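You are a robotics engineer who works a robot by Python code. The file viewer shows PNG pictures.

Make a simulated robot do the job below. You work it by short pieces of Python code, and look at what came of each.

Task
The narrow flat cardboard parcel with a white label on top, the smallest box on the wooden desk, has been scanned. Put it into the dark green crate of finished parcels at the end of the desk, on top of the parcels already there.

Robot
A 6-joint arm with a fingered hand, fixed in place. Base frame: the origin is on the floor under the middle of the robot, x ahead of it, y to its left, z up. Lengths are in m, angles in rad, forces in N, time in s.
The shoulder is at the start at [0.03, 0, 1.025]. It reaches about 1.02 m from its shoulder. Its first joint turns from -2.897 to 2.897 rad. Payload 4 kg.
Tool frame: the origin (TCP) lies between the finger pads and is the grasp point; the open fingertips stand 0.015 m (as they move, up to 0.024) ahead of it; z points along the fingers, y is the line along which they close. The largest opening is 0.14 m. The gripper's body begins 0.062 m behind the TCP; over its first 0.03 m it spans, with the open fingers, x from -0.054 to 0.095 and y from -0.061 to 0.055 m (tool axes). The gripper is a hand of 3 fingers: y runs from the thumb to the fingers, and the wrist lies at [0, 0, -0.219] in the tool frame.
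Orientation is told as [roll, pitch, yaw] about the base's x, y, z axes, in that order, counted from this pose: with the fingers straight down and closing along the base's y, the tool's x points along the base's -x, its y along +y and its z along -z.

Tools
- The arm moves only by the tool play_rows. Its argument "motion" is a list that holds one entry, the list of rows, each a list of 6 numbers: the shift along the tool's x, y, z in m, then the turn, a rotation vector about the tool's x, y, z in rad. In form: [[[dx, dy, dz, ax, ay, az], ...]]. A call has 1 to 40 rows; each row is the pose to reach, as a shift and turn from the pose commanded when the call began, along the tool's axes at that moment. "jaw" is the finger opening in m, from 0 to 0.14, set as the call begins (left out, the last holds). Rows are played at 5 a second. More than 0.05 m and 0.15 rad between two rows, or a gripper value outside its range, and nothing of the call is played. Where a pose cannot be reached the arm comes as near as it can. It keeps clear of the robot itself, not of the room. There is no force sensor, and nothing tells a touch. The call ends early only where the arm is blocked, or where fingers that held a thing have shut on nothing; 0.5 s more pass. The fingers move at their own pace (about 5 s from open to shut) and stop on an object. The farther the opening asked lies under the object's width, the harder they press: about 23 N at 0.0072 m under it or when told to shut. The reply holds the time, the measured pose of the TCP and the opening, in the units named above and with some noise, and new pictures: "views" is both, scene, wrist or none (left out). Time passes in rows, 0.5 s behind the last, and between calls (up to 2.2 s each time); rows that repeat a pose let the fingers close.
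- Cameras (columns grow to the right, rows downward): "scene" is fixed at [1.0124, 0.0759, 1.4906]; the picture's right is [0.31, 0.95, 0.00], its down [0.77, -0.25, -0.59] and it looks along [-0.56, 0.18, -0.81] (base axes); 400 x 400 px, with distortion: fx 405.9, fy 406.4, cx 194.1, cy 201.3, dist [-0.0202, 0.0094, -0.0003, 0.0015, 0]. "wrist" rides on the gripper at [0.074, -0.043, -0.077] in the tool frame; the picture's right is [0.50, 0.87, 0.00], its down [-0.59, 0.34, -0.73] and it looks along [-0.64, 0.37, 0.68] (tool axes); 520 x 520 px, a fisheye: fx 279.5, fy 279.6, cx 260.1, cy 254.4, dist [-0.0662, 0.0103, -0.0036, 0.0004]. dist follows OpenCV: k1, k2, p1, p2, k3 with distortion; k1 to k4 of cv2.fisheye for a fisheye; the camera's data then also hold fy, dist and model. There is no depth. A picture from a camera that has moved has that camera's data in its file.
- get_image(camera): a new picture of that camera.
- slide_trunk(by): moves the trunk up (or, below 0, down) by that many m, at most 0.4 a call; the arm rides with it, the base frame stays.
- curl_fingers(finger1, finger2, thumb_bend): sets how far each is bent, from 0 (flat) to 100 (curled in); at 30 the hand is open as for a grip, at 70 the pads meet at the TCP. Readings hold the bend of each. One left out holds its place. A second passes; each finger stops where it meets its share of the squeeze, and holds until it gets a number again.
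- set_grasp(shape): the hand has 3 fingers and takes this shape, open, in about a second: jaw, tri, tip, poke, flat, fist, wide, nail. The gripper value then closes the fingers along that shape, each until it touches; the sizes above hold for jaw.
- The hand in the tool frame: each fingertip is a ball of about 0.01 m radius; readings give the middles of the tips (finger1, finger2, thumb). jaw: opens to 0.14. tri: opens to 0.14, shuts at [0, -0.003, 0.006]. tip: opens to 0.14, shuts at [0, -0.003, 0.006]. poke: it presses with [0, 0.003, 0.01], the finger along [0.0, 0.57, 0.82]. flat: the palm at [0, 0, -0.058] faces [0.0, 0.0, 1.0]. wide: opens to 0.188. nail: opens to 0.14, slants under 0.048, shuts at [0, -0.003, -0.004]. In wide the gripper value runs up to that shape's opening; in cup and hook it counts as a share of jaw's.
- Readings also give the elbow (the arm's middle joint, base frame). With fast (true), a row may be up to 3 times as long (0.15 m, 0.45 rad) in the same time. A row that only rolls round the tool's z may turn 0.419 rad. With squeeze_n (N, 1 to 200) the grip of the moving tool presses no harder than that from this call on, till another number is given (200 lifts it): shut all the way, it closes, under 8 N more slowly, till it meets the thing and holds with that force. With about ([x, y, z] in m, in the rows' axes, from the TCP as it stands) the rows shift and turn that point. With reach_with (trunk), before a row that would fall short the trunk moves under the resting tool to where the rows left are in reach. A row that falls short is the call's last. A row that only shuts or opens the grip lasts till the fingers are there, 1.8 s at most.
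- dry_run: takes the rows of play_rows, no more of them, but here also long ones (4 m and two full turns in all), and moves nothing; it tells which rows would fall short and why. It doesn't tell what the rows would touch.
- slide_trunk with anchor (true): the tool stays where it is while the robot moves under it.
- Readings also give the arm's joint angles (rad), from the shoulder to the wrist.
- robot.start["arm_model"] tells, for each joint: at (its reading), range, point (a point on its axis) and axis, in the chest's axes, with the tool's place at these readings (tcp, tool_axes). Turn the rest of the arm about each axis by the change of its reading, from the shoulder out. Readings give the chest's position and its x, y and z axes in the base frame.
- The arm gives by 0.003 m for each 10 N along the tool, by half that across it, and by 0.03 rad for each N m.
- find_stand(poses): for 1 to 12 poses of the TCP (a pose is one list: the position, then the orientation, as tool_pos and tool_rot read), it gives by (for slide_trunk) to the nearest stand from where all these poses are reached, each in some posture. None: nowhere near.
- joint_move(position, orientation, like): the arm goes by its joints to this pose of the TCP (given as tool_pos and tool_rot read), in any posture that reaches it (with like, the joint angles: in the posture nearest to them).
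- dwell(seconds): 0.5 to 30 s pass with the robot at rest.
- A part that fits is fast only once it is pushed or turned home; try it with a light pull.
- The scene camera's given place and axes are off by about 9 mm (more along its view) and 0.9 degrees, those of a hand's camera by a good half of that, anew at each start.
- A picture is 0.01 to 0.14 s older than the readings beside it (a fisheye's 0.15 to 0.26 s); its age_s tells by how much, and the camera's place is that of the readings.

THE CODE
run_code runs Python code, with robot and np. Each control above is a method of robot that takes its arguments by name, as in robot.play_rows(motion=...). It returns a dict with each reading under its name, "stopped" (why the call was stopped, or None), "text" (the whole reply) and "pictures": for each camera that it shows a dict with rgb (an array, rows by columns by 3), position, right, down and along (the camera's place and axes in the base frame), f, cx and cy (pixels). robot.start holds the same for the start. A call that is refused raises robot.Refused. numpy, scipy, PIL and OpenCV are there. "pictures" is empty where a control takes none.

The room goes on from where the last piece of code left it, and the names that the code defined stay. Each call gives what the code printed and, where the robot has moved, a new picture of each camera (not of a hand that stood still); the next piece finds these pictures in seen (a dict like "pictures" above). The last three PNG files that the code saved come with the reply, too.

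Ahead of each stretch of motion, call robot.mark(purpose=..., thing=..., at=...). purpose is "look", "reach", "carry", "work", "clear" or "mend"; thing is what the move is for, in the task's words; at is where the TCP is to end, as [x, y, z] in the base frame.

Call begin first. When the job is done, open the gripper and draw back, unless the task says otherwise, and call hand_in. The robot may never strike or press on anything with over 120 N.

Request:
begin()

```text
The code runs in /workdir/runs/start0.
clock: 0.0
tool_pos: [0.452, 0.062, 1.0395]
tool_rot: [0.0, 0.001, 0.0]
width: 0.1398
shape: jaw
bend: [30.0, 30.0, 30.0]
fingertips: [[0.0701, 0.0395, 0.0067], [-0.0706, 0.0395, 0.006], [-0.0001, -0.0795, 0.0059]]
joint angles: [-0.147, 0.044, 0.0, 1.967, 0.0, 1.571, -1.424]
elbow: [0.0434, 0.0018, 1.3889]
trunk travel left (down, up): [-0.024, 0.566]
chest position: [0.0002, 0.0012, 1.0254]
chest axes: [[1.0, 0.0, -0.0002], [0.0, 1.0, -0.0001], [0.0002, 0.0001, 1.0]]
at 0 s; pictures: scene, wrist
```

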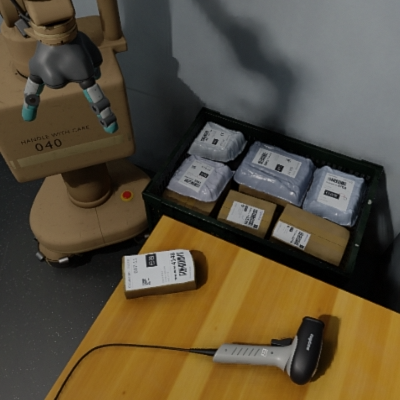

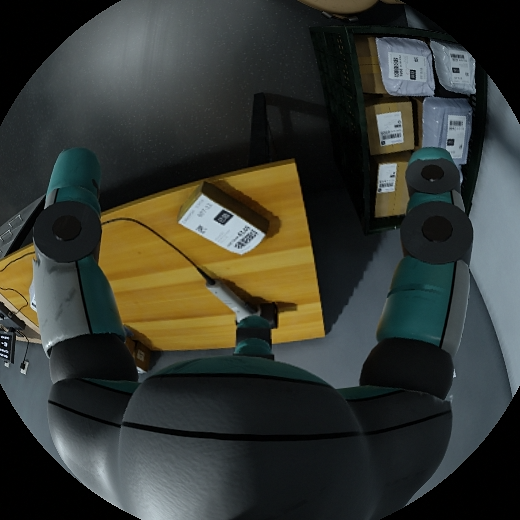

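```python
from PIL import Image
import cv2
s=robot.start
print({k:v for k,v in s.items() if k not in('pictures','text')})
for k,p in s['pictures'].items():
    print(k,{a:b for a,b in p.items() if a!='rgb'})
    im=Image.fromarray(p['rgb']); im.resize((im.width*3,im.height*3),Image.LANCZOS).save(f'{k}0.png')
```

```text
{'stopped': None, 'clock': 0.0, 'tool_pos': [0.452, 0.062, 1.0395], 'tool_rot': [0.0, 0.001, 0.0], 'width': 0.1398, 'shape': 'jaw', 'bend': [30.0, 30.0, 30.0], 'fingertips': [[0.0701, 0.0395, 0.0067], [-0.0706, 0.0395, 0.006], [-0.0001, -0.0795, 0.0059]], 'joint angles': [-0.147, 0.044, 0.0, 1.967, 0.0, 1.571, -1.424], 'elbow': [0.0434, 0.0018, 1.3889], 'trunk travel left (down, up)': [-0.024, 0.566], 'chest position': [0.0002, 0.0012, 1.0254], 'chest axes': [[1.0, 0.0, -0.0002], [0.0, 1.0, -0.0001], [0.0002, 0.0001, 1.0]], 'arm_model': {'at': [-0.14591, 0.04328, 0.0, 1.96664, 0.0, 1.5708, -1.42489], 'range': [[-2.86234, 2.86234], [-0.90757, 1.46608], [0.0, 0.0], [0.48869, 2.9147], [-2.86234, 2.86234], [-2.00713, 2.00713], [-3.00197, 3.00197]], 'point': [[0.0299, -0.0001, -0.1654], [0.0298, -0.0001, 0.0003], [0.0345, 0.0006, 0.1093], [0.0454, 0.0022, 0.3639], [0.3521, 0.0473, 0.2344], [0.4511, 0.0618, 0.2344], [0.4511, 0.0618, 0.1694]], 'axis': [[0.0002, 0.0001, -1.0], [0.0, 0.0, 0.0], [0.0, 0.0, 0.0], [0.0, 0.0, 0.0], [0.9894, 0.1454, 0.0002], [-0.1454, 0.9894, 0.0], [0.0002, 0.0, -1.0]], 'slides': [False, False, False, False, False, False, False], 'tcp': [0.4511, 0.0618, 0.0154], 'tool_axes': [[-1.0, 0.0, -0.0002], [0.0, 1.0, 0.0], [0.0002, 0.0, -1.0]]}}
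scene {'position': array([1.0124, 0.0759, 1.4906]), 'right': array([0.3107, 0.9505, 0.    ]), 'down': array([ 0.7676, -0.2509, -0.5898]), 'along': array([-0.5606,  0.1833, -0.8075]), 'f': 405.9, 'cx': 194.1, 'cy': 201.3, 'fy': 406.4, 'dist': array([-0.0202,  0.0094, -0.0003,  0.0015,  0.    ]), 'model': 'radial', 'age_s': 0.041}
wrist {'position': array([0.3775, 0.0198, 1.1176]), 'right': array([-5.006e-01,  8.657e-01, -6.000e-04]), 'down': array([0.5865, 0.3397, 0.7353]), 'along': array([ 0.6368,  0.3677, -0.6777]), 'f': 279.5, 'cx': 260.1, 'cy': 254.4, 'fy': 279.6, 'dist': array([-0.0662,  0.0103, -0.0036,  0.0004]), 'model': 'fisheye', 'age_s': 0.185}
at 0 s; pictures: scene0.png, wrist0.png
```

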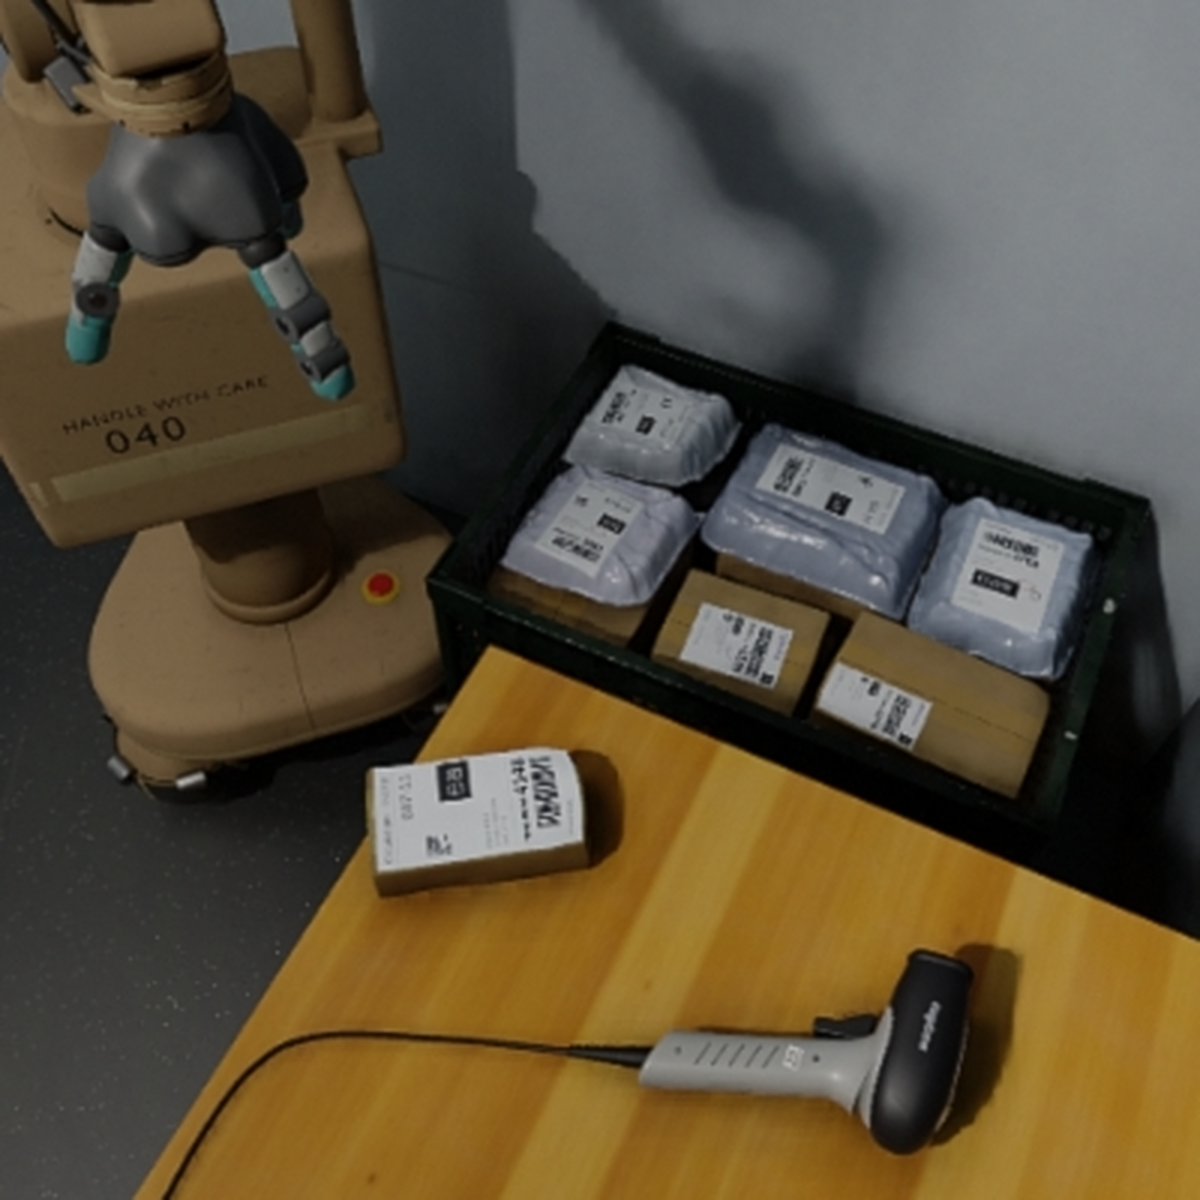

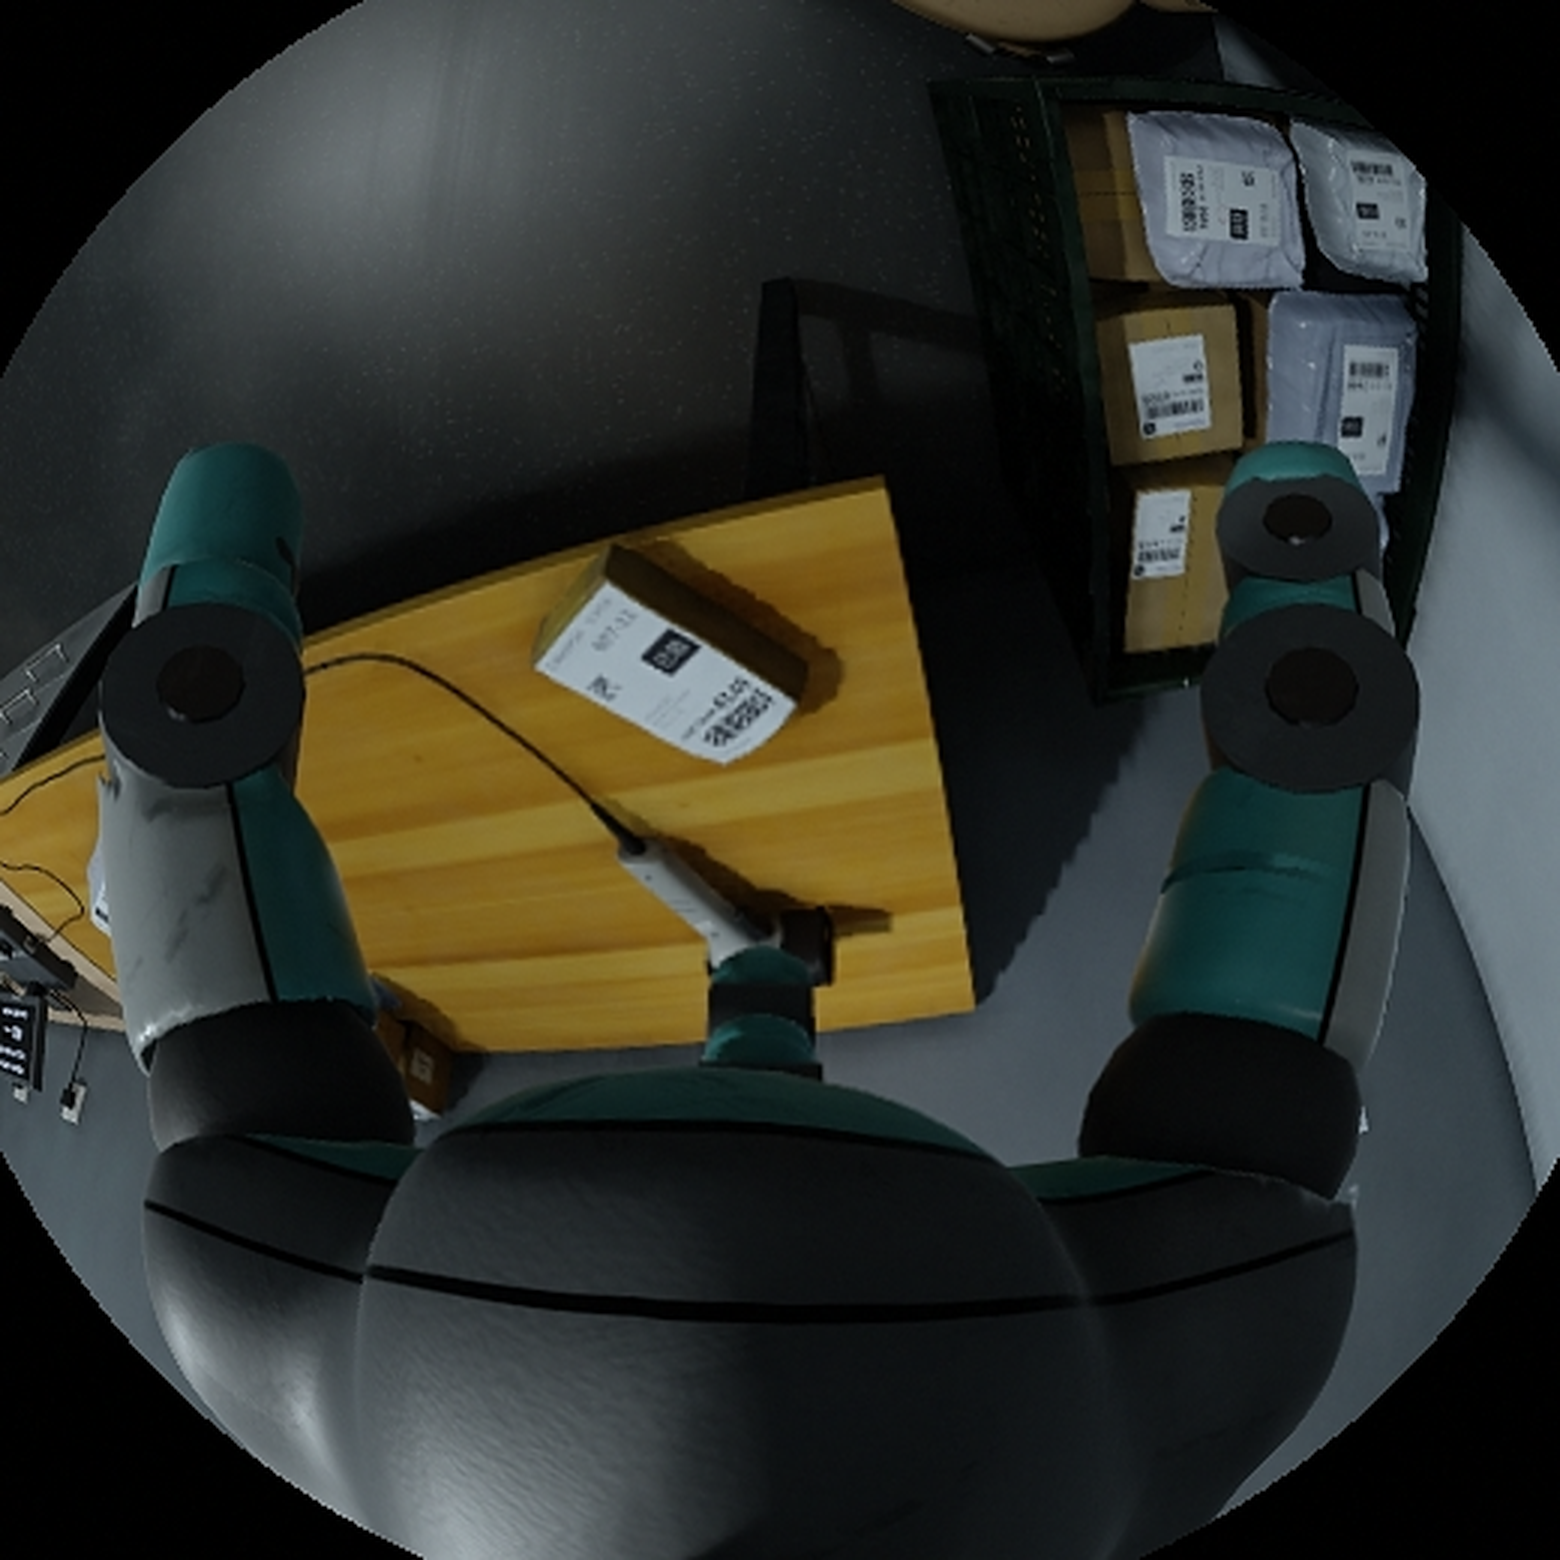

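```python
S0=s['pictures']['scene']; W0=s['pictures']['wrist']
def K(p): return np.array([[p['f'],0,p['cx']],[0,p['fy'],p['cy']],[0,0,1.]])
def Rm(p): return np.array([p['right'],p['down'],p['along']]).T
def ray(p,uv):
    pt=np.array([[uv]],float)
    if p['model']=='fisheye':
        xd=np.array([(uv[0]-p['cx'])/p['f'],(uv[1]-p['cy'])/p['fy']]); td=np.linalg.norm(xd); t=td; k=p['dist']
        for _ in range(50): t=td/(1+k[0]*t**2+k[1]*t**4+k[2]*t**6+k[3]*t**8)
        d=np.r_[xd/td*np.sin(t),np.cos(t)]
    else:
        n=cv2.undistortPoints(pt,K(p),np.array(p['dist']))[0,0]; d=np.r_[n,1]
    d=Rm(p)@d
    return np.array(p['position']),d/np.linalg.norm(d)
def proj(p,X):
    c=Rm(p).T@(np.array(X)-p['position'])
    if p['model']=='fisheye':
        r=np.hypot(c[0],c[1]); t=np.arctan2(r,c[2]);k=p['dist']
        td=t*(1+k[0]*t**2+k[1]*t**4+k[2]*t**6+k[3]*t**8)
        return np.array([p['cx']+p['f']*td*c[0]/r,p['cy']+p['fy']*td*c[1]/r])
    return cv2.projectPoints(c.reshape(1,1,3),np.zeros(3),np.zeros(3),K(p),np.array(p['dist']))[0].ravel()
def tri(*obs):
    A=np.zeros((3,3));b=np.zeros(3);rs=[]
    for p,uv in obs:
        o,d=ray(p,uv);M=np.eye(3)-np.outer(d,d);A+=M;b+=M@o;rs.append((o,M))
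    X=np.linalg.solve(A,b)
    return X,[round(float(np.linalg.norm(M@(X-o))),4) for o,M in rs]
def onz(p,uv,z):
    o,d=ray(p,uv);return o+d*(z-o[2])/d[2]
from PIL import ImageDraw
def crop(p,box,k,name,gain=1,pts=None,step=10):
    a=np.clip((p['rgb']/255.)**(1/gain)*255,0,255).astype(np.uint8)
    im=Image.fromarray(a).crop(box); im=im.resize((im.width*k,im.height*k),Image.BICUBIC)
    d=ImageDraw.Draw(im)
    for u in range((box[0]//step+1)*step,box[2],step):
        x=(u-box[0]+.5)*k; d.line([x,0,x,8],fill='red'); d.text((x-8,10),str(u),fill='red')
    for v in range((box[1]//step+1)*step,box[3],step):
        y=(v-box[1]+.5)*k; d.line([0,y,8,y],fill='red'); d.text((10,y-5),str(v),fill='red')
    if pts is not None:
        for q in pts:
            x=(q[0]-box[0]+.5)*k;y=(q[1]-box[1]+.5)*k; d.ellipse([x-3,y-3,x+3,y+3],outline='red')
    im.save(name)
crop(S0,(110,230,220,310),10,'a.png',1.4)
crop(W0,(170,170,290,265),10,'b.png',1.4)
crop(W0,(0,250,180,400),6,'c.png',1.6)
```

```text
at 0 s; pictures: a.png, b.png, c.png
```

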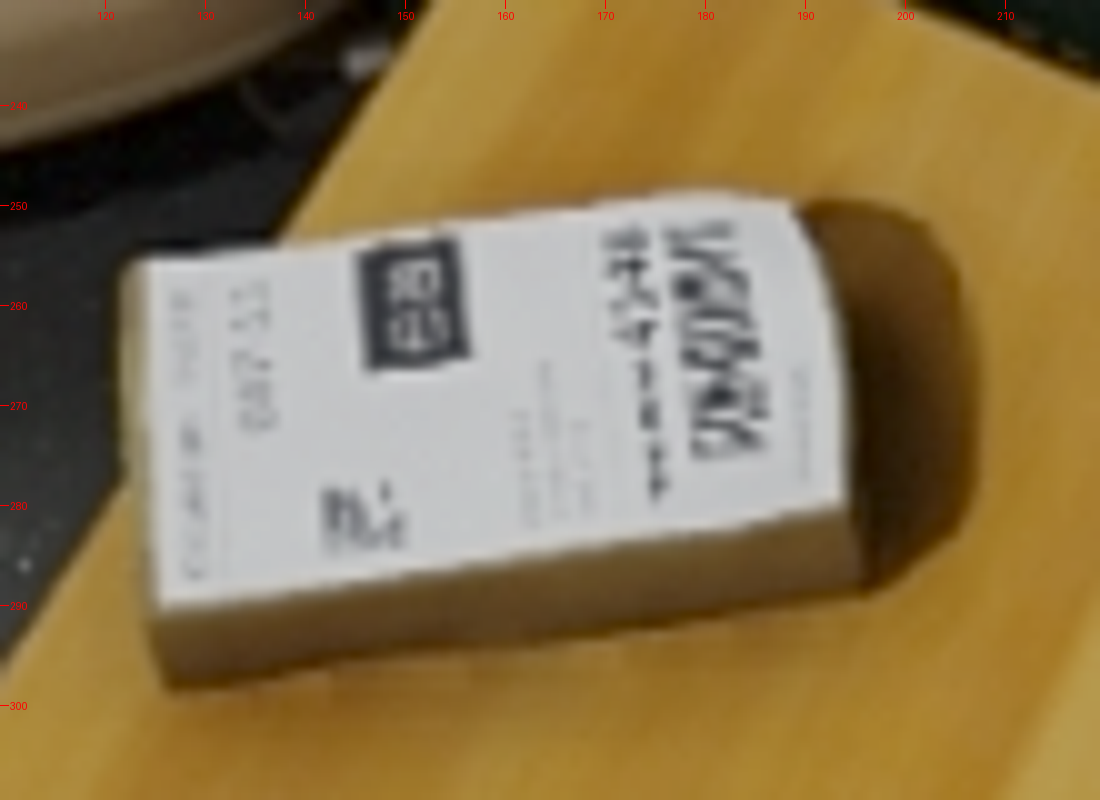

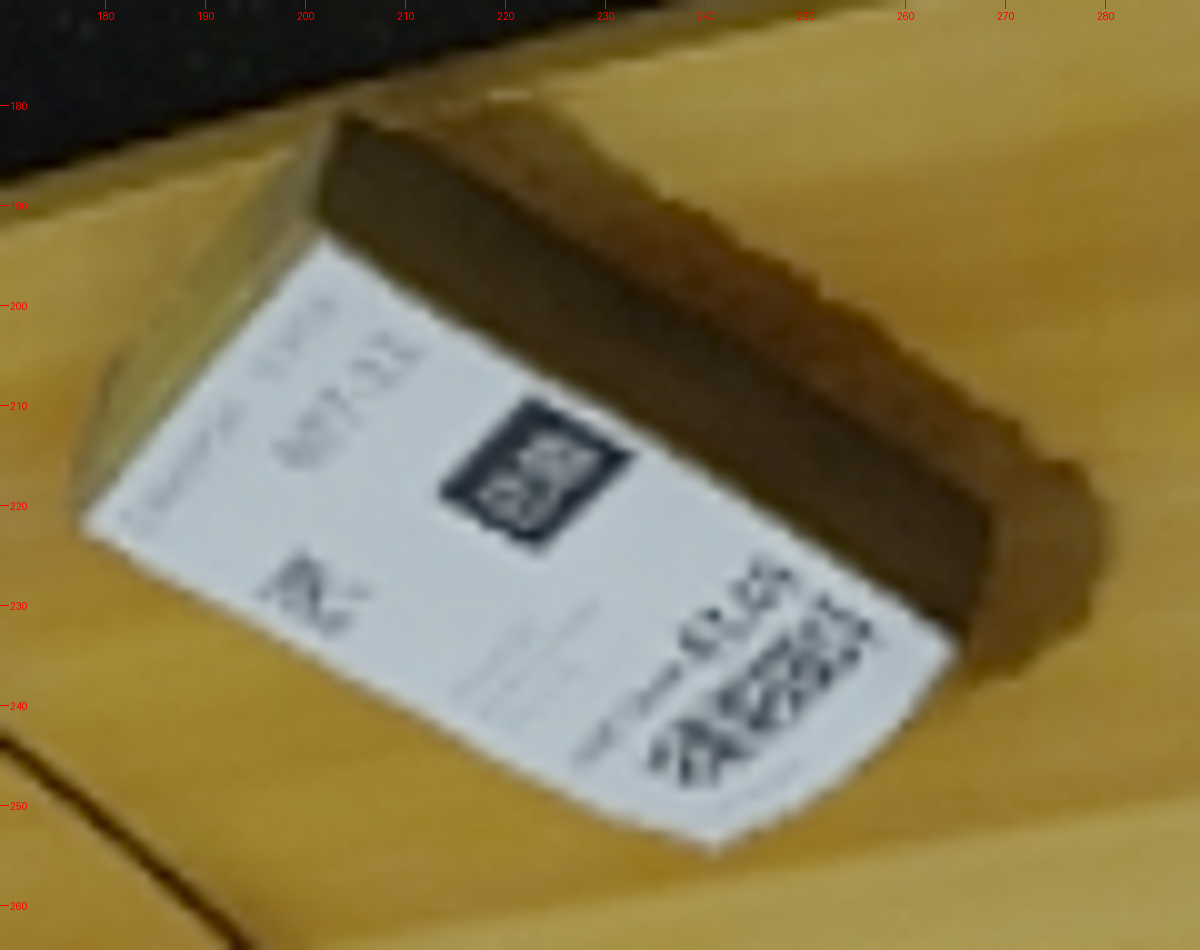

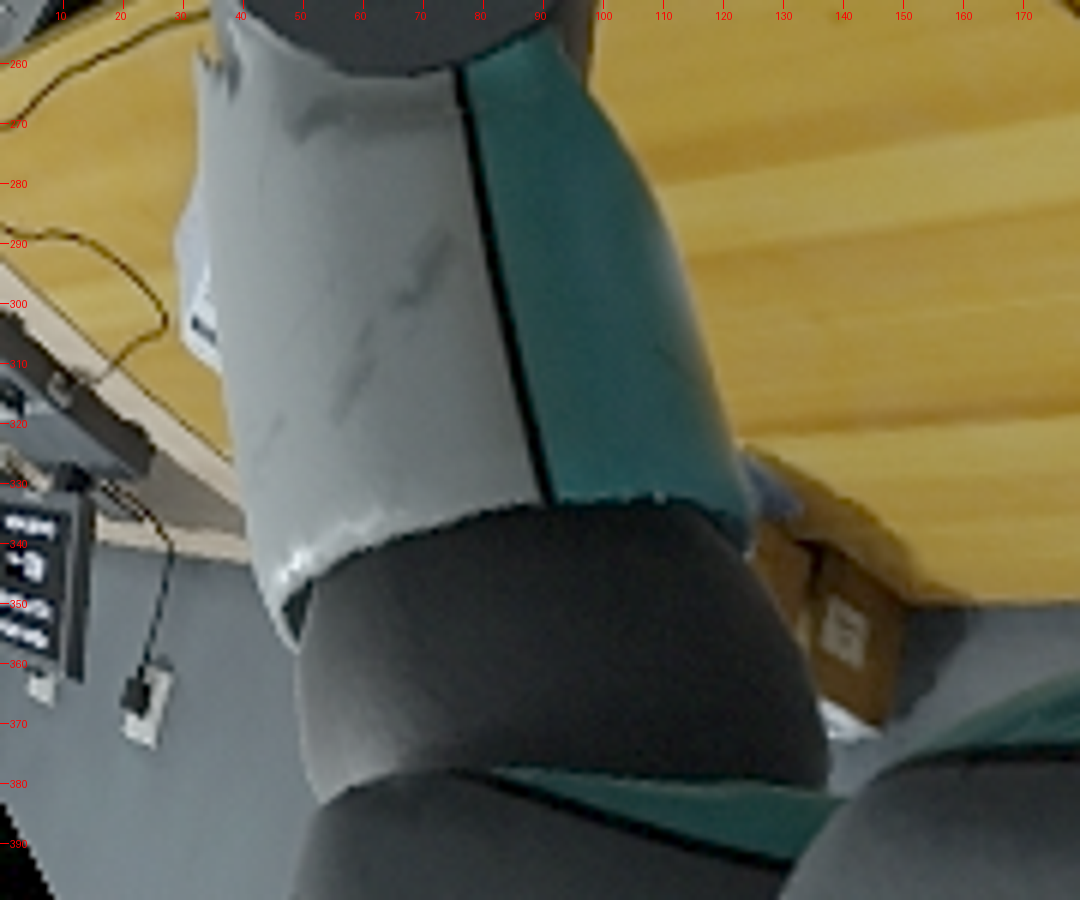

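```python
np.set_printoptions(precision=4,suppress=True)
pairs={'A':((123.5,255.5),(202,193)),'B':((188.5,250),(265.5,234.5)),'C':((193.7,279.5),(241,254.7)),'D':((125.5,290.5),(177.5,222)),
'blk':((150.7,260),(223,217)),'qr':((145.5,281.5),(200.7,229)),
'deskcorner':((490/3-.33,646/3-.33),(885/3-.33,487/3-.33)),
'scanner tail':((645/3-.33,1058/3-.33),(636/3-.33,848/3-.33)),
}
for k,(a,b) in pairs.items(): print(k,*tri((S0,a),(W0,b)))
crop(S0,(135,95,395,290),5,'a.png',1.8)
crop(W0,(300,15,500,245),6,'b.png',1.8)
```

```text
A [0.6106 0.0614 0.7949] [0.0021, 0.0021]
B [0.6379 0.1838 0.7927] [0.0035, 0.0035]
C [0.7006 0.173  0.7922] [0.0045, 0.0045]
D [0.682  0.0483 0.7933] [0.0031, 0.0031]
blk [0.6367 0.1081 0.7948] [0.0031, 0.0031]
qr [0.6768 0.0874 0.7944] [0.0034, 0.0034]
deskcorner [0.5189 0.163  0.7574] [0.0033, 0.0033]
scanner tail [0.8315 0.1686 0.7688] [0.0042, 0.0042]
at 0 s; pictures: a.png, b.png
```

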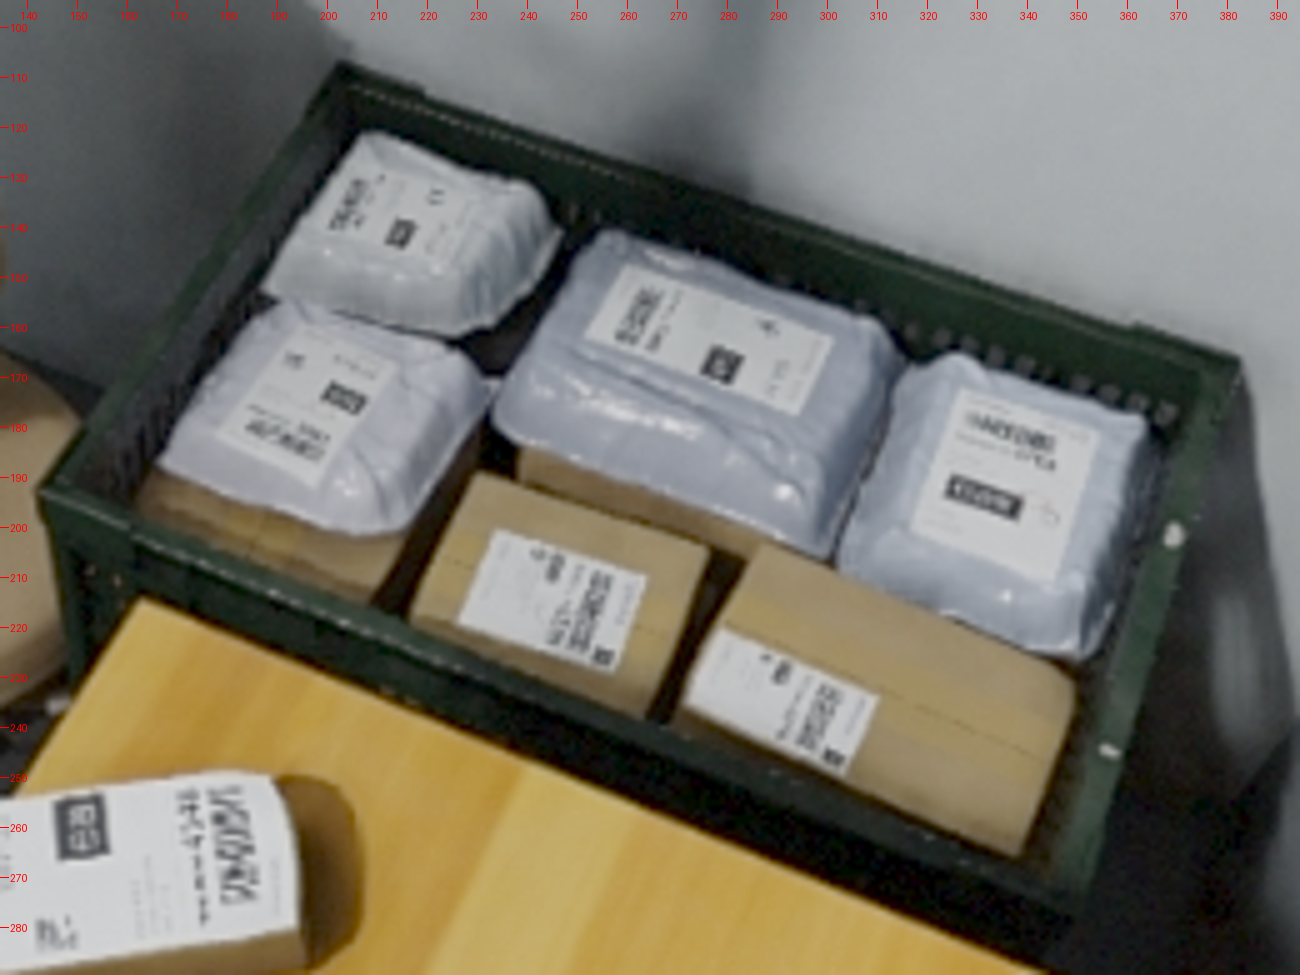

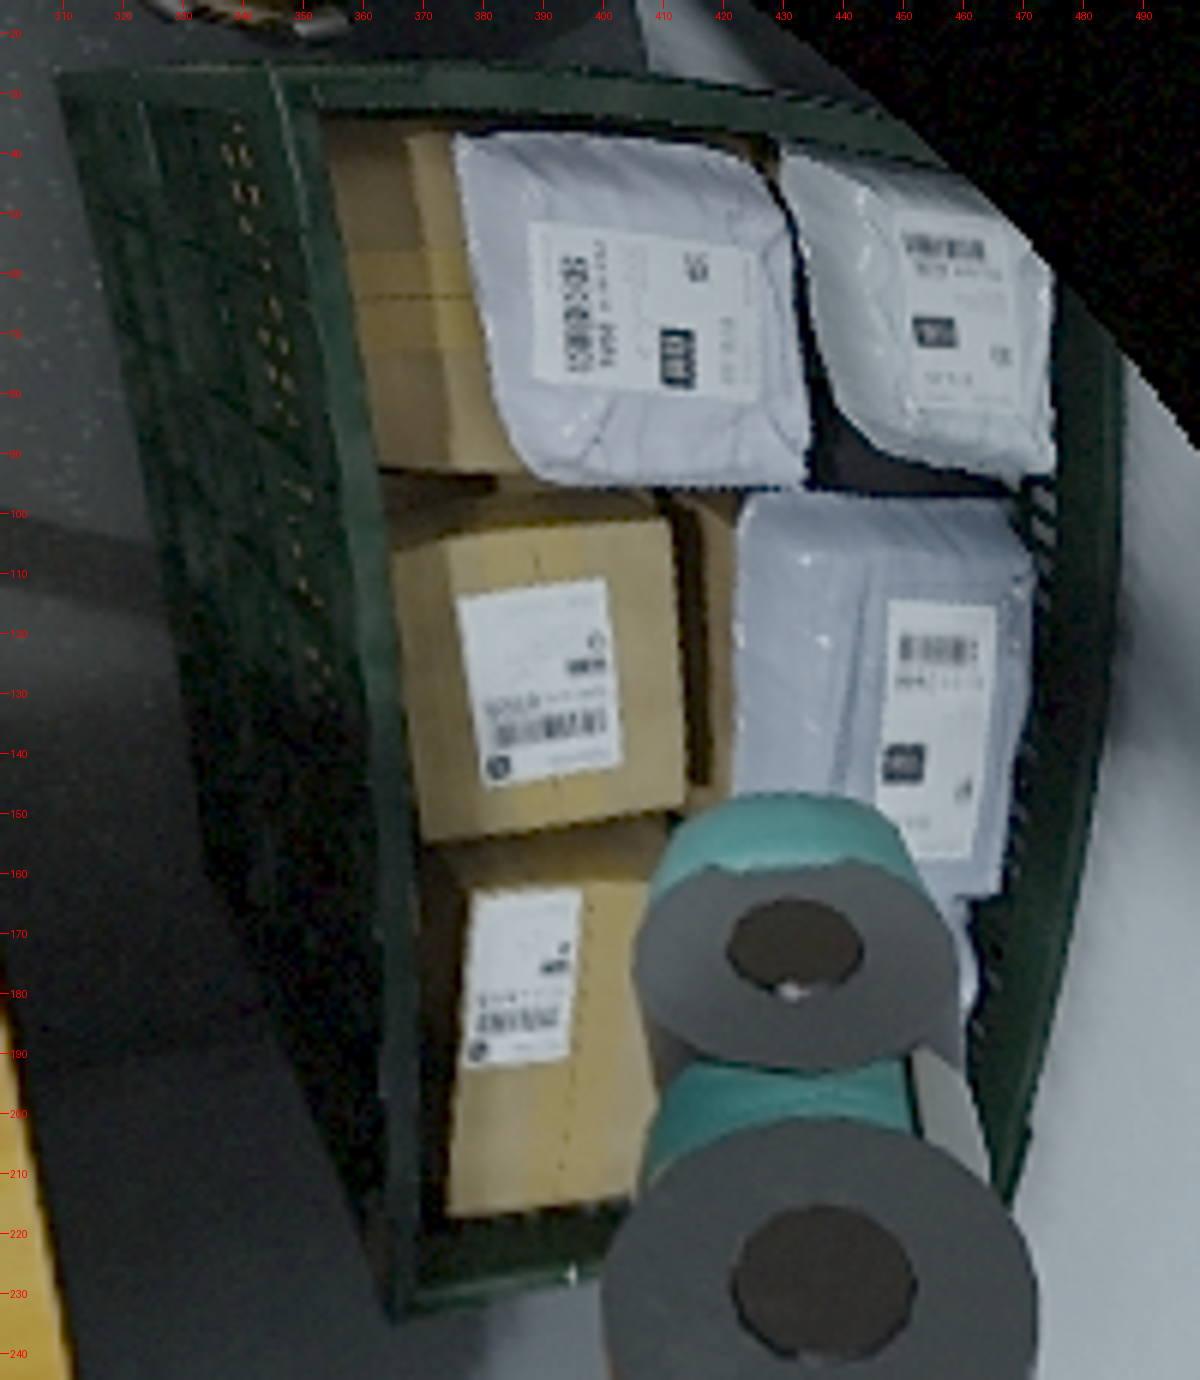

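```python
cp={
'box2 lab1':((233.5,200.3),(400,111)),'box2 lab2':((263.7,210),(403,142)),'box2 lab3':((257,229.5),(380,145.7)),'box2 lab4':((225.5,219),(375.5,114)),
'box2 c1':((230,188.5),(410.5,101)),'box2 c2':((276,204),(413.5,148.5)),
'box3 lab1':((279.5,220.5),(396.3,162.7)),'box3 lab2':((310.3,233.7),(394,190.7)),'box3 lab3':((303,250),(376.7,192.3)),'box3 lab4':((271.5,236),(378.3,163.3)),
'box3 c':((338,266),(374,217)),
'bag1 blk':((203.3,174),(412.5,74)),'bag1 qr':((193,166.5),(415.7,59)),'bag1 lab':((200,193),(388.5,77.5)),
'bag2 blk':((214.3,141.3),(455.3,69.7)),
'bag3 blk':((278.7,167.5),(450,141.7)),'bag3 qr':((288,159.7),(460,146.5)),'bag3 l1':((259.5,147.3),(465.3,115.5)),'bag3 l2':((251,162),(447.5,114.5)),'bag3 l3':((301,162),(461,157.3)),
'rim near':((142,192.5),(345,25.5)),'rim spot':((356.3,244.3),(395,227)),'rim far':((351,276),(366,233)),
}
P={}
for k,(a,b) in cp.items():
    P[k],e=tri((S0,a),(W0,b));print(k,P[k],e)
zr=P['rim near'][2]
for uv in [(142,192.5),(203,106.5),(383,166),(351,277)]: print('rim',onz(S0,uv,zr))
z=P['box3 lab2'][2]
for uv in [(286.5,203),(349,230),(338,266),(271,237)]: print('box3',onz(S0,uv,z))
z=P['box2 lab2'][2]
for uv in [(230,188.5),(276,204),(264,236),(216.5,218)]: print('box2',onz(S0,uv,z))
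```

```text
box2 lab1 [0.3365 0.4226 0.4606] [0.0064, 0.0064]
box2 lab2 [0.3998 0.4976 0.4591] [0.0072, 0.0072]
box2 lab3 [0.456  0.4513 0.4548] [0.007, 0.007]
box2 lab4 [0.3918 0.375  0.4572] [0.0061, 0.0061]
box2 c1 [0.291  0.4276 0.4617] [0.0076, 0.0076]
box2 c2 [0.3911 0.5429 0.4577] [0.0084, 0.0084]
box3 lab1 [0.4604 0.5185 0.4755] [0.0087, 0.0087]
box3 lab2 [0.5329 0.5815 0.4802] [0.0091, 0.0091]
box3 lab3 [0.5727 0.5387 0.4773] [0.0081, 0.0081]
box3 lab4 [0.4986 0.4764 0.4704] [0.0076, 0.0076]
box3 c [0.6483 0.6071 0.4738] [0.0103, 0.0103]
bag1 blk [0.2357 0.3571 0.5002] [0.0051, 0.0051]
bag1 qr [0.1972 0.3358 0.5026] [0.0043, 0.0043]
bag1 lab [0.2878 0.3276 0.4771] [0.0063, 0.0063]
bag2 blk [0.1232 0.4345 0.5118] [0.0056, 0.0056]
bag3 blk [0.2864 0.5947 0.4966] [0.0085, 0.0085]
bag3 qr [0.2683 0.6357 0.4994] [0.0093, 0.0093]
bag3 l1 [0.1867 0.5714 0.4981] [0.0083, 0.0083]
bag3 l2 [0.2361 0.5202 0.4973] [0.0071, 0.0071]
bag3 l3 [0.288  0.6734 0.4959] [0.0094, 0.0094]
rim near [0.2576 0.1542 0.5167] [0.0035, 0.0035]
rim spot [0.6196 0.669  0.5116] [0.0104, 0.0104]
rim far [0.6975 0.606  0.5062] [0.0118, 0.0118]
rim [0.2561 0.1575 0.5167]
rim [-0.0534  0.4578  0.5167]
rim [0.3909 0.9109 0.5167]
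rim [0.6973 0.6113 0.5167]
box3 [0.4053 0.5732 0.4802]
box3 [0.5513 0.7049 0.4802]
box3 [0.645  0.6146 0.4802]
box3 [0.5018 0.4772 0.4802]
box2 [0.2837 0.4358 0.4591]
box2 [0.3859 0.5506 0.4591]
box2 [0.4815 0.4673 0.4591]
box2 [0.3775 0.3555 0.4591]
at 0 s; pictures: none, as the robot has not moved
```

```python
from scipy.spatial.transform import Rotation as Ro
R0=np.diag([-1.,1,-1])
def Rt(rpy): return Ro.from_euler('xyz',rpy).as_matrix()@R0
Tp=np.array(s['tool_pos']);TR=Rt(s['tool_rot'])
def tool_ray(p,uv,Tp,TR):
    o,d=ray(p,uv);return TR.T@(o-Tp),TR.T@d
for name,n,rad,uvs in [('thumb',np.array([1,0,0.]),np.array([0,-1.,0]),[(66.5,227.5),(78,150),(85,365)]),('f1',np.array([.5,-.866,0]),np.array([.866,.5,0]),[(437,228),(432,172),(430,148),(407,367)])]:
    for uv in uvs:
        o,d=tool_ray(W0,uv,Tp,TR)
        print(name,uv,[ (round((o+d*(off-o@n)/(d@n))@rad,4),round((o+d*(off-o@n)/(d@n))[2],4)) for off in (0,0.008,0.012)])
tips=[Tp+TR@np.array(t) for t in s['fingertips']]
print([proj(S0,t) for t in tips],[proj(W0,t) for t in tips])
crop(S0,(10,20,130,145),9,'a.png',1.6,pts=[proj(S0,t) for t in tips])
crop(W0,(0,120,520,440),3,'b.png',1.6,pts=[proj(W0,t) for t in tips],step=20)
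print(robot.find_stand(poses=[[0.64,0.12,0.78,0,0,1.387],[0.38,0.46,0.485,0,0,0.8]]))
print(robot.find_stand(poses=[[0.64,0.12,0.78,0,0,1.387],[0.52,0.59,0.5,0,0,0.8]]))
```

```text
thumb (66.5, 227.5) [(np.float64(0.0741), np.float64(-0.0212)), (np.float64(0.0707), np.float64(-0.0273)), (np.float64(0.069), np.float64(-0.0303))]
thumb (78, 150) [(np.float64(0.0941), np.float64(0.0214)), (np.float64(0.0886), np.float64(0.0107)), (np.float64(0.0858), np.float64(0.0054))]
thumb (85, 365) [(np.float64(0.0513), np.float64(-0.0617)), (np.float64(0.0503), np.float64(-0.0634)), (np.float64(0.0498), np.float64(-0.0643))]
f1 (437, 228) [(np.float64(0.0692), np.float64(-0.0189)), (np.float64(0.0665), np.float64(-0.0253)), (np.float64(0.0651), np.float64(-0.0285))]
f1 (432, 172) [(np.float64(0.0819), np.float64(0.009)), (np.float64(0.0777), np.float64(-0.0004)), (np.float64(0.0757), np.float64(-0.0051))]
f1 (430, 148) [(np.float64(0.0904), np.float64(0.0254)), (np.float64(0.0853), np.float64(0.0142)), (np.float64(0.0827), np.float64(0.0086))]
f1 (407, 367) [(np.float64(0.0449), np.float64(-0.0594)), (np.float64(0.0447), np.float64(-0.0614)), (np.float64(0.0446), np.float64(-0.0625))]
[array([98.8179, 78.5955]), array([114.2601, 130.7519]), array([ 34.7714, 117.9996])] [array([431.5022, 174.4635]), array([257.2982, 331.362 ]), array([ 87.062 , 178.0605])]
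{'stopped': None, 'text': 'by: None', 'by': None, 'pictures': {}}
{'stopped': None, 'text': 'by: None', 'by': None, 'pictures': {}}
at 0 s; pictures: scene, wrist, a.png, b.png
```

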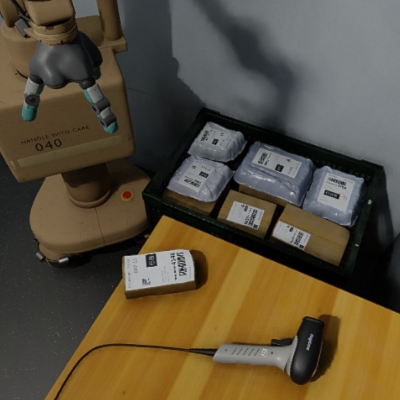

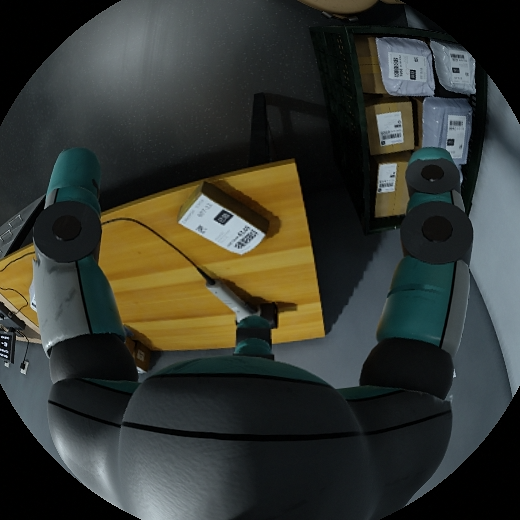

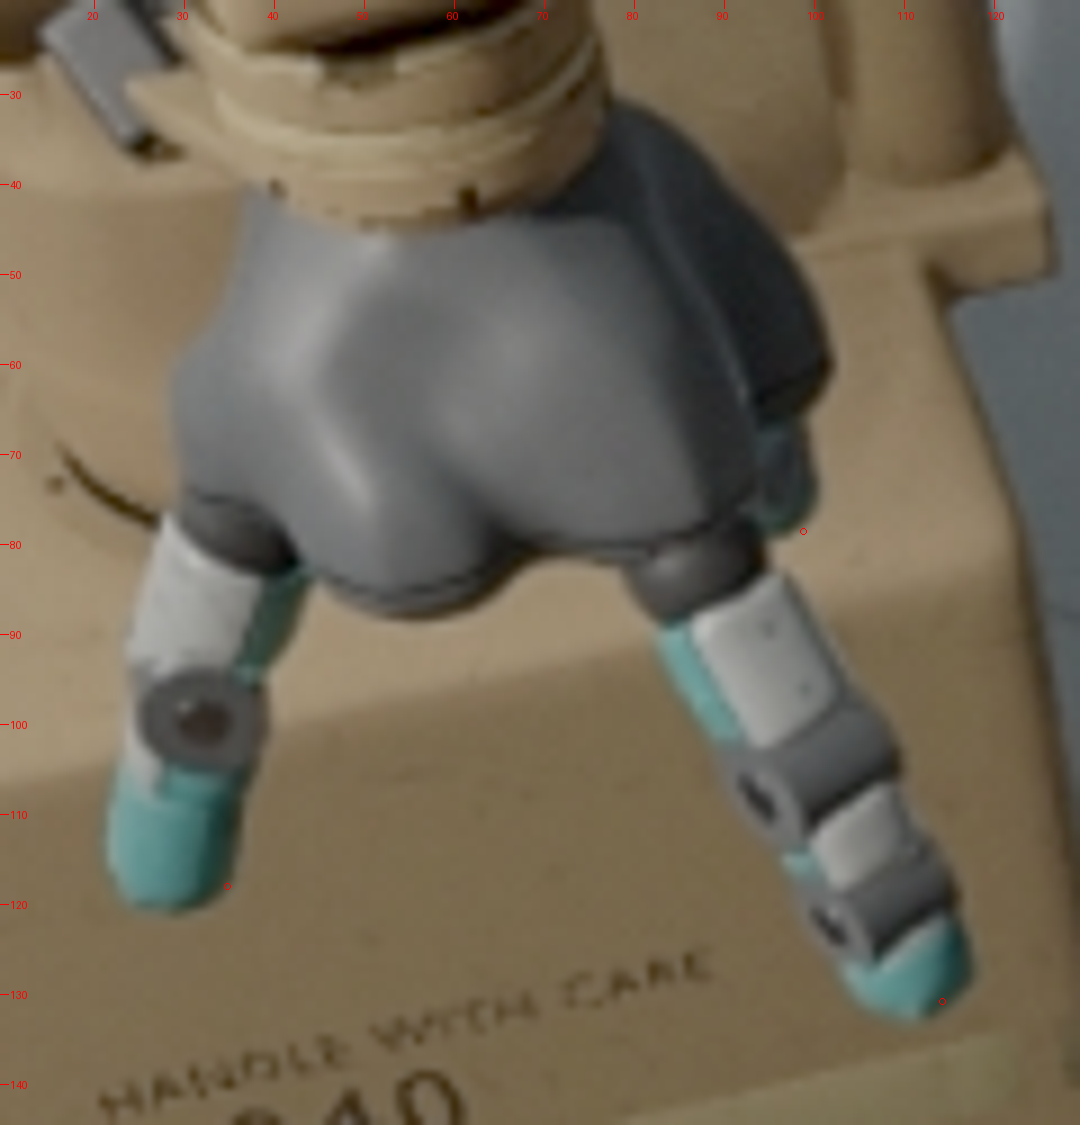

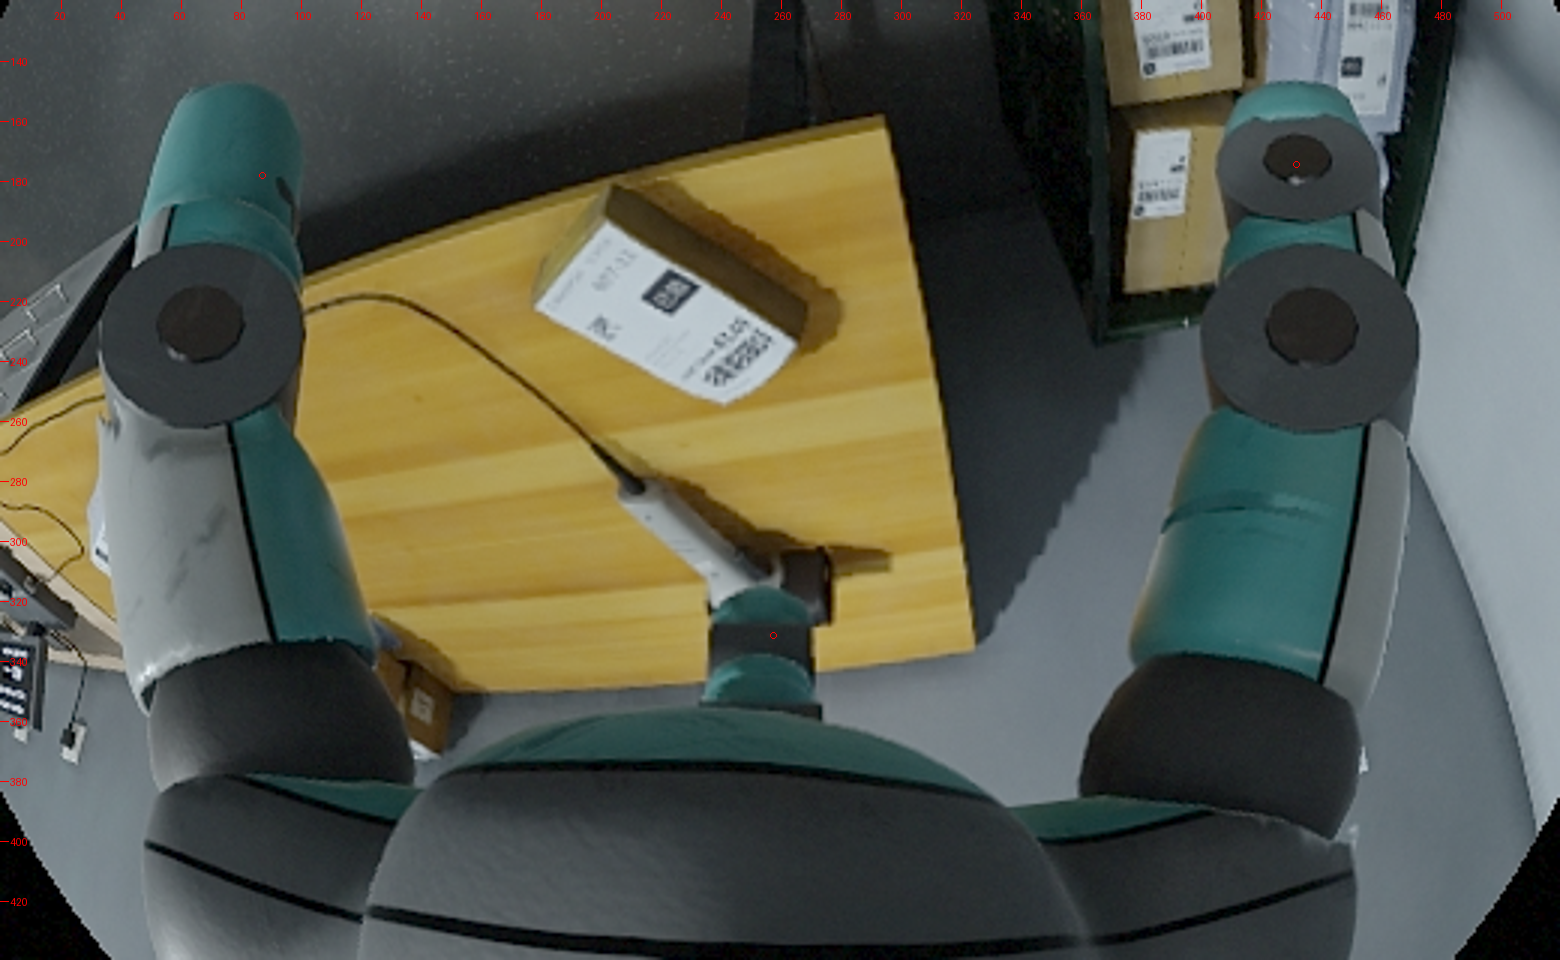

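```python
def rel(p0,Ra,p1,Rb):
    return list(map(float,np.r_[Ra.T@(np.array(p1)-p0),Ro.from_matrix(Ra.T@Rb).as_rotvec()]))
for pose in [[0.64,0.12,0.78,0,0,1.387],[0.67,0.12,0.78,0,0,-1.754],[0.38,0.46,0.485,0,0,0.8],[0.38,0.46,0.485,0,0,-2.34],[0.38,0.46,0.52,0,0,0.8],[0.38,0.46,0.56,0,0,0.8],[0.52,0.59,0.5,0,0,0.8],[0.27,0.59,0.52,0,0,0.8],[0.24,0.34,0.52,0,0,0.8]]:
    print(pose,robot.find_stand(poses=[pose])['by'])
    r=robot.dry_run(motion=[[rel(Tp,TR,[pose[0],pose[1],0.88],Rt(pose[3:])),rel(Tp,TR,pose[:3],Rt(pose[3:]))]])
    print('   ',r['text'])
```

```text
[0.64, 0.12, 0.78, 0, 0, 1.387] 0.0
    every row is in reach
fingertips at the last pose, as now bent (base frame): [[0.587, 0.058, 0.775], [0.613, 0.196, 0.775], [0.718, 0.105, 0.775]]
[0.67, 0.12, 0.78, 0, 0, -1.754] 0.0
    every row is in reach
fingertips at the last pose, as now bent (base frame): [[0.722, 0.181, 0.775], [0.696, 0.044, 0.775], [0.591, 0.134, 0.775]]
[0.38, 0.46, 0.485, 0, 0, 0.8] None
    would fall short: row 2 (row 2: joint 2 at its end (1 is at the shoulder); short by 0.043 m and 0.0 rad; no clear posture reaches the last pose from here; with reach_with the robot looks for a place from which the rows are in reach)
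fingertips at the last pose, as now bent (base frame): [[0.302, 0.438, 0.479], [0.4, 0.538, 0.479], [0.437, 0.404, 0.479]]
[0.38, 0.46, 0.485, 0, 0, -2.34] None
    would fall short: row 2 (row 2: joint 2 at its end (1 is at the shoulder); short by 0.044 m and 0.0 rad; no clear posture reaches the last pose from here; with reach_with the robot looks for a place from which the rows are in reach)
fingertips at the last pose, as now bent (base frame): [[0.457, 0.482, 0.479], [0.36, 0.382, 0.479], [0.322, 0.516, 0.479]]
[0.38, 0.46, 0.52, 0, 0, 0.8] None
    would fall short: row 2 (row 2: joint 2 at its end (1 is at the shoulder); short by 0.008 m and 0.0 rad; no clear posture reaches the last pose from here; with reach_with the robot looks for a place from which the rows are in reach)
fingertips at the last pose, as now bent (base frame): [[0.302, 0.438, 0.514], [0.4, 0.538, 0.514], [0.437, 0.404, 0.514]]
[0.38, 0.46, 0.56, 0, 0, 0.8] 0.0
    every row is in reach
fingertips at the last pose, as now bent (base frame): [[0.302, 0.438, 0.554], [0.4, 0.538, 0.554], [0.437, 0.404, 0.554]]
[0.52, 0.59, 0.5, 0, 0, 0.8] None
    would fall short: row 2 (row 2: joint 2 at its end (1 is at the shoulder); short by 0.199 m and 0.0 rad; no clear posture reaches the last pose from here; with reach_with the robot looks for a place from which the rows are in reach)
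fingertips at the last pose, as now bent (base frame): [[0.442, 0.568, 0.494], [0.54, 0.668, 0.495], [0.577, 0.534, 0.495]]
[0.27, 0.59, 0.52, 0, 0, 0.8] None
    would fall short: row 1, 2 (row 1: the arm would meet the robot's body; short by 0.298 m and 0.419 rad; no clear posture reaches the last pose from here; with reach_with the robot looks for a place from which the rows are in reach)
fingertips at the last pose, as now bent (base frame): [[0.192, 0.568, 0.514], [0.29, 0.668, 0.514], [0.327, 0.534, 0.514]]
[0.24, 0.34, 0.52, 0, 0, 0.8] None
    would fall short: row 1, 2 (row 1: the arm would meet the robot's body; short by 0.069 m and 0.157 rad; no clear posture reaches the last pose from here; with reach_with the robot looks for a place from which the rows are in reach)
fingertips at the last pose, as now bent (base frame): [[0.162, 0.318, 0.514], [0.26, 0.418, 0.514], [0.297, 0.284, 0.514]]
at 0 s; pictures: scene, wrist
```

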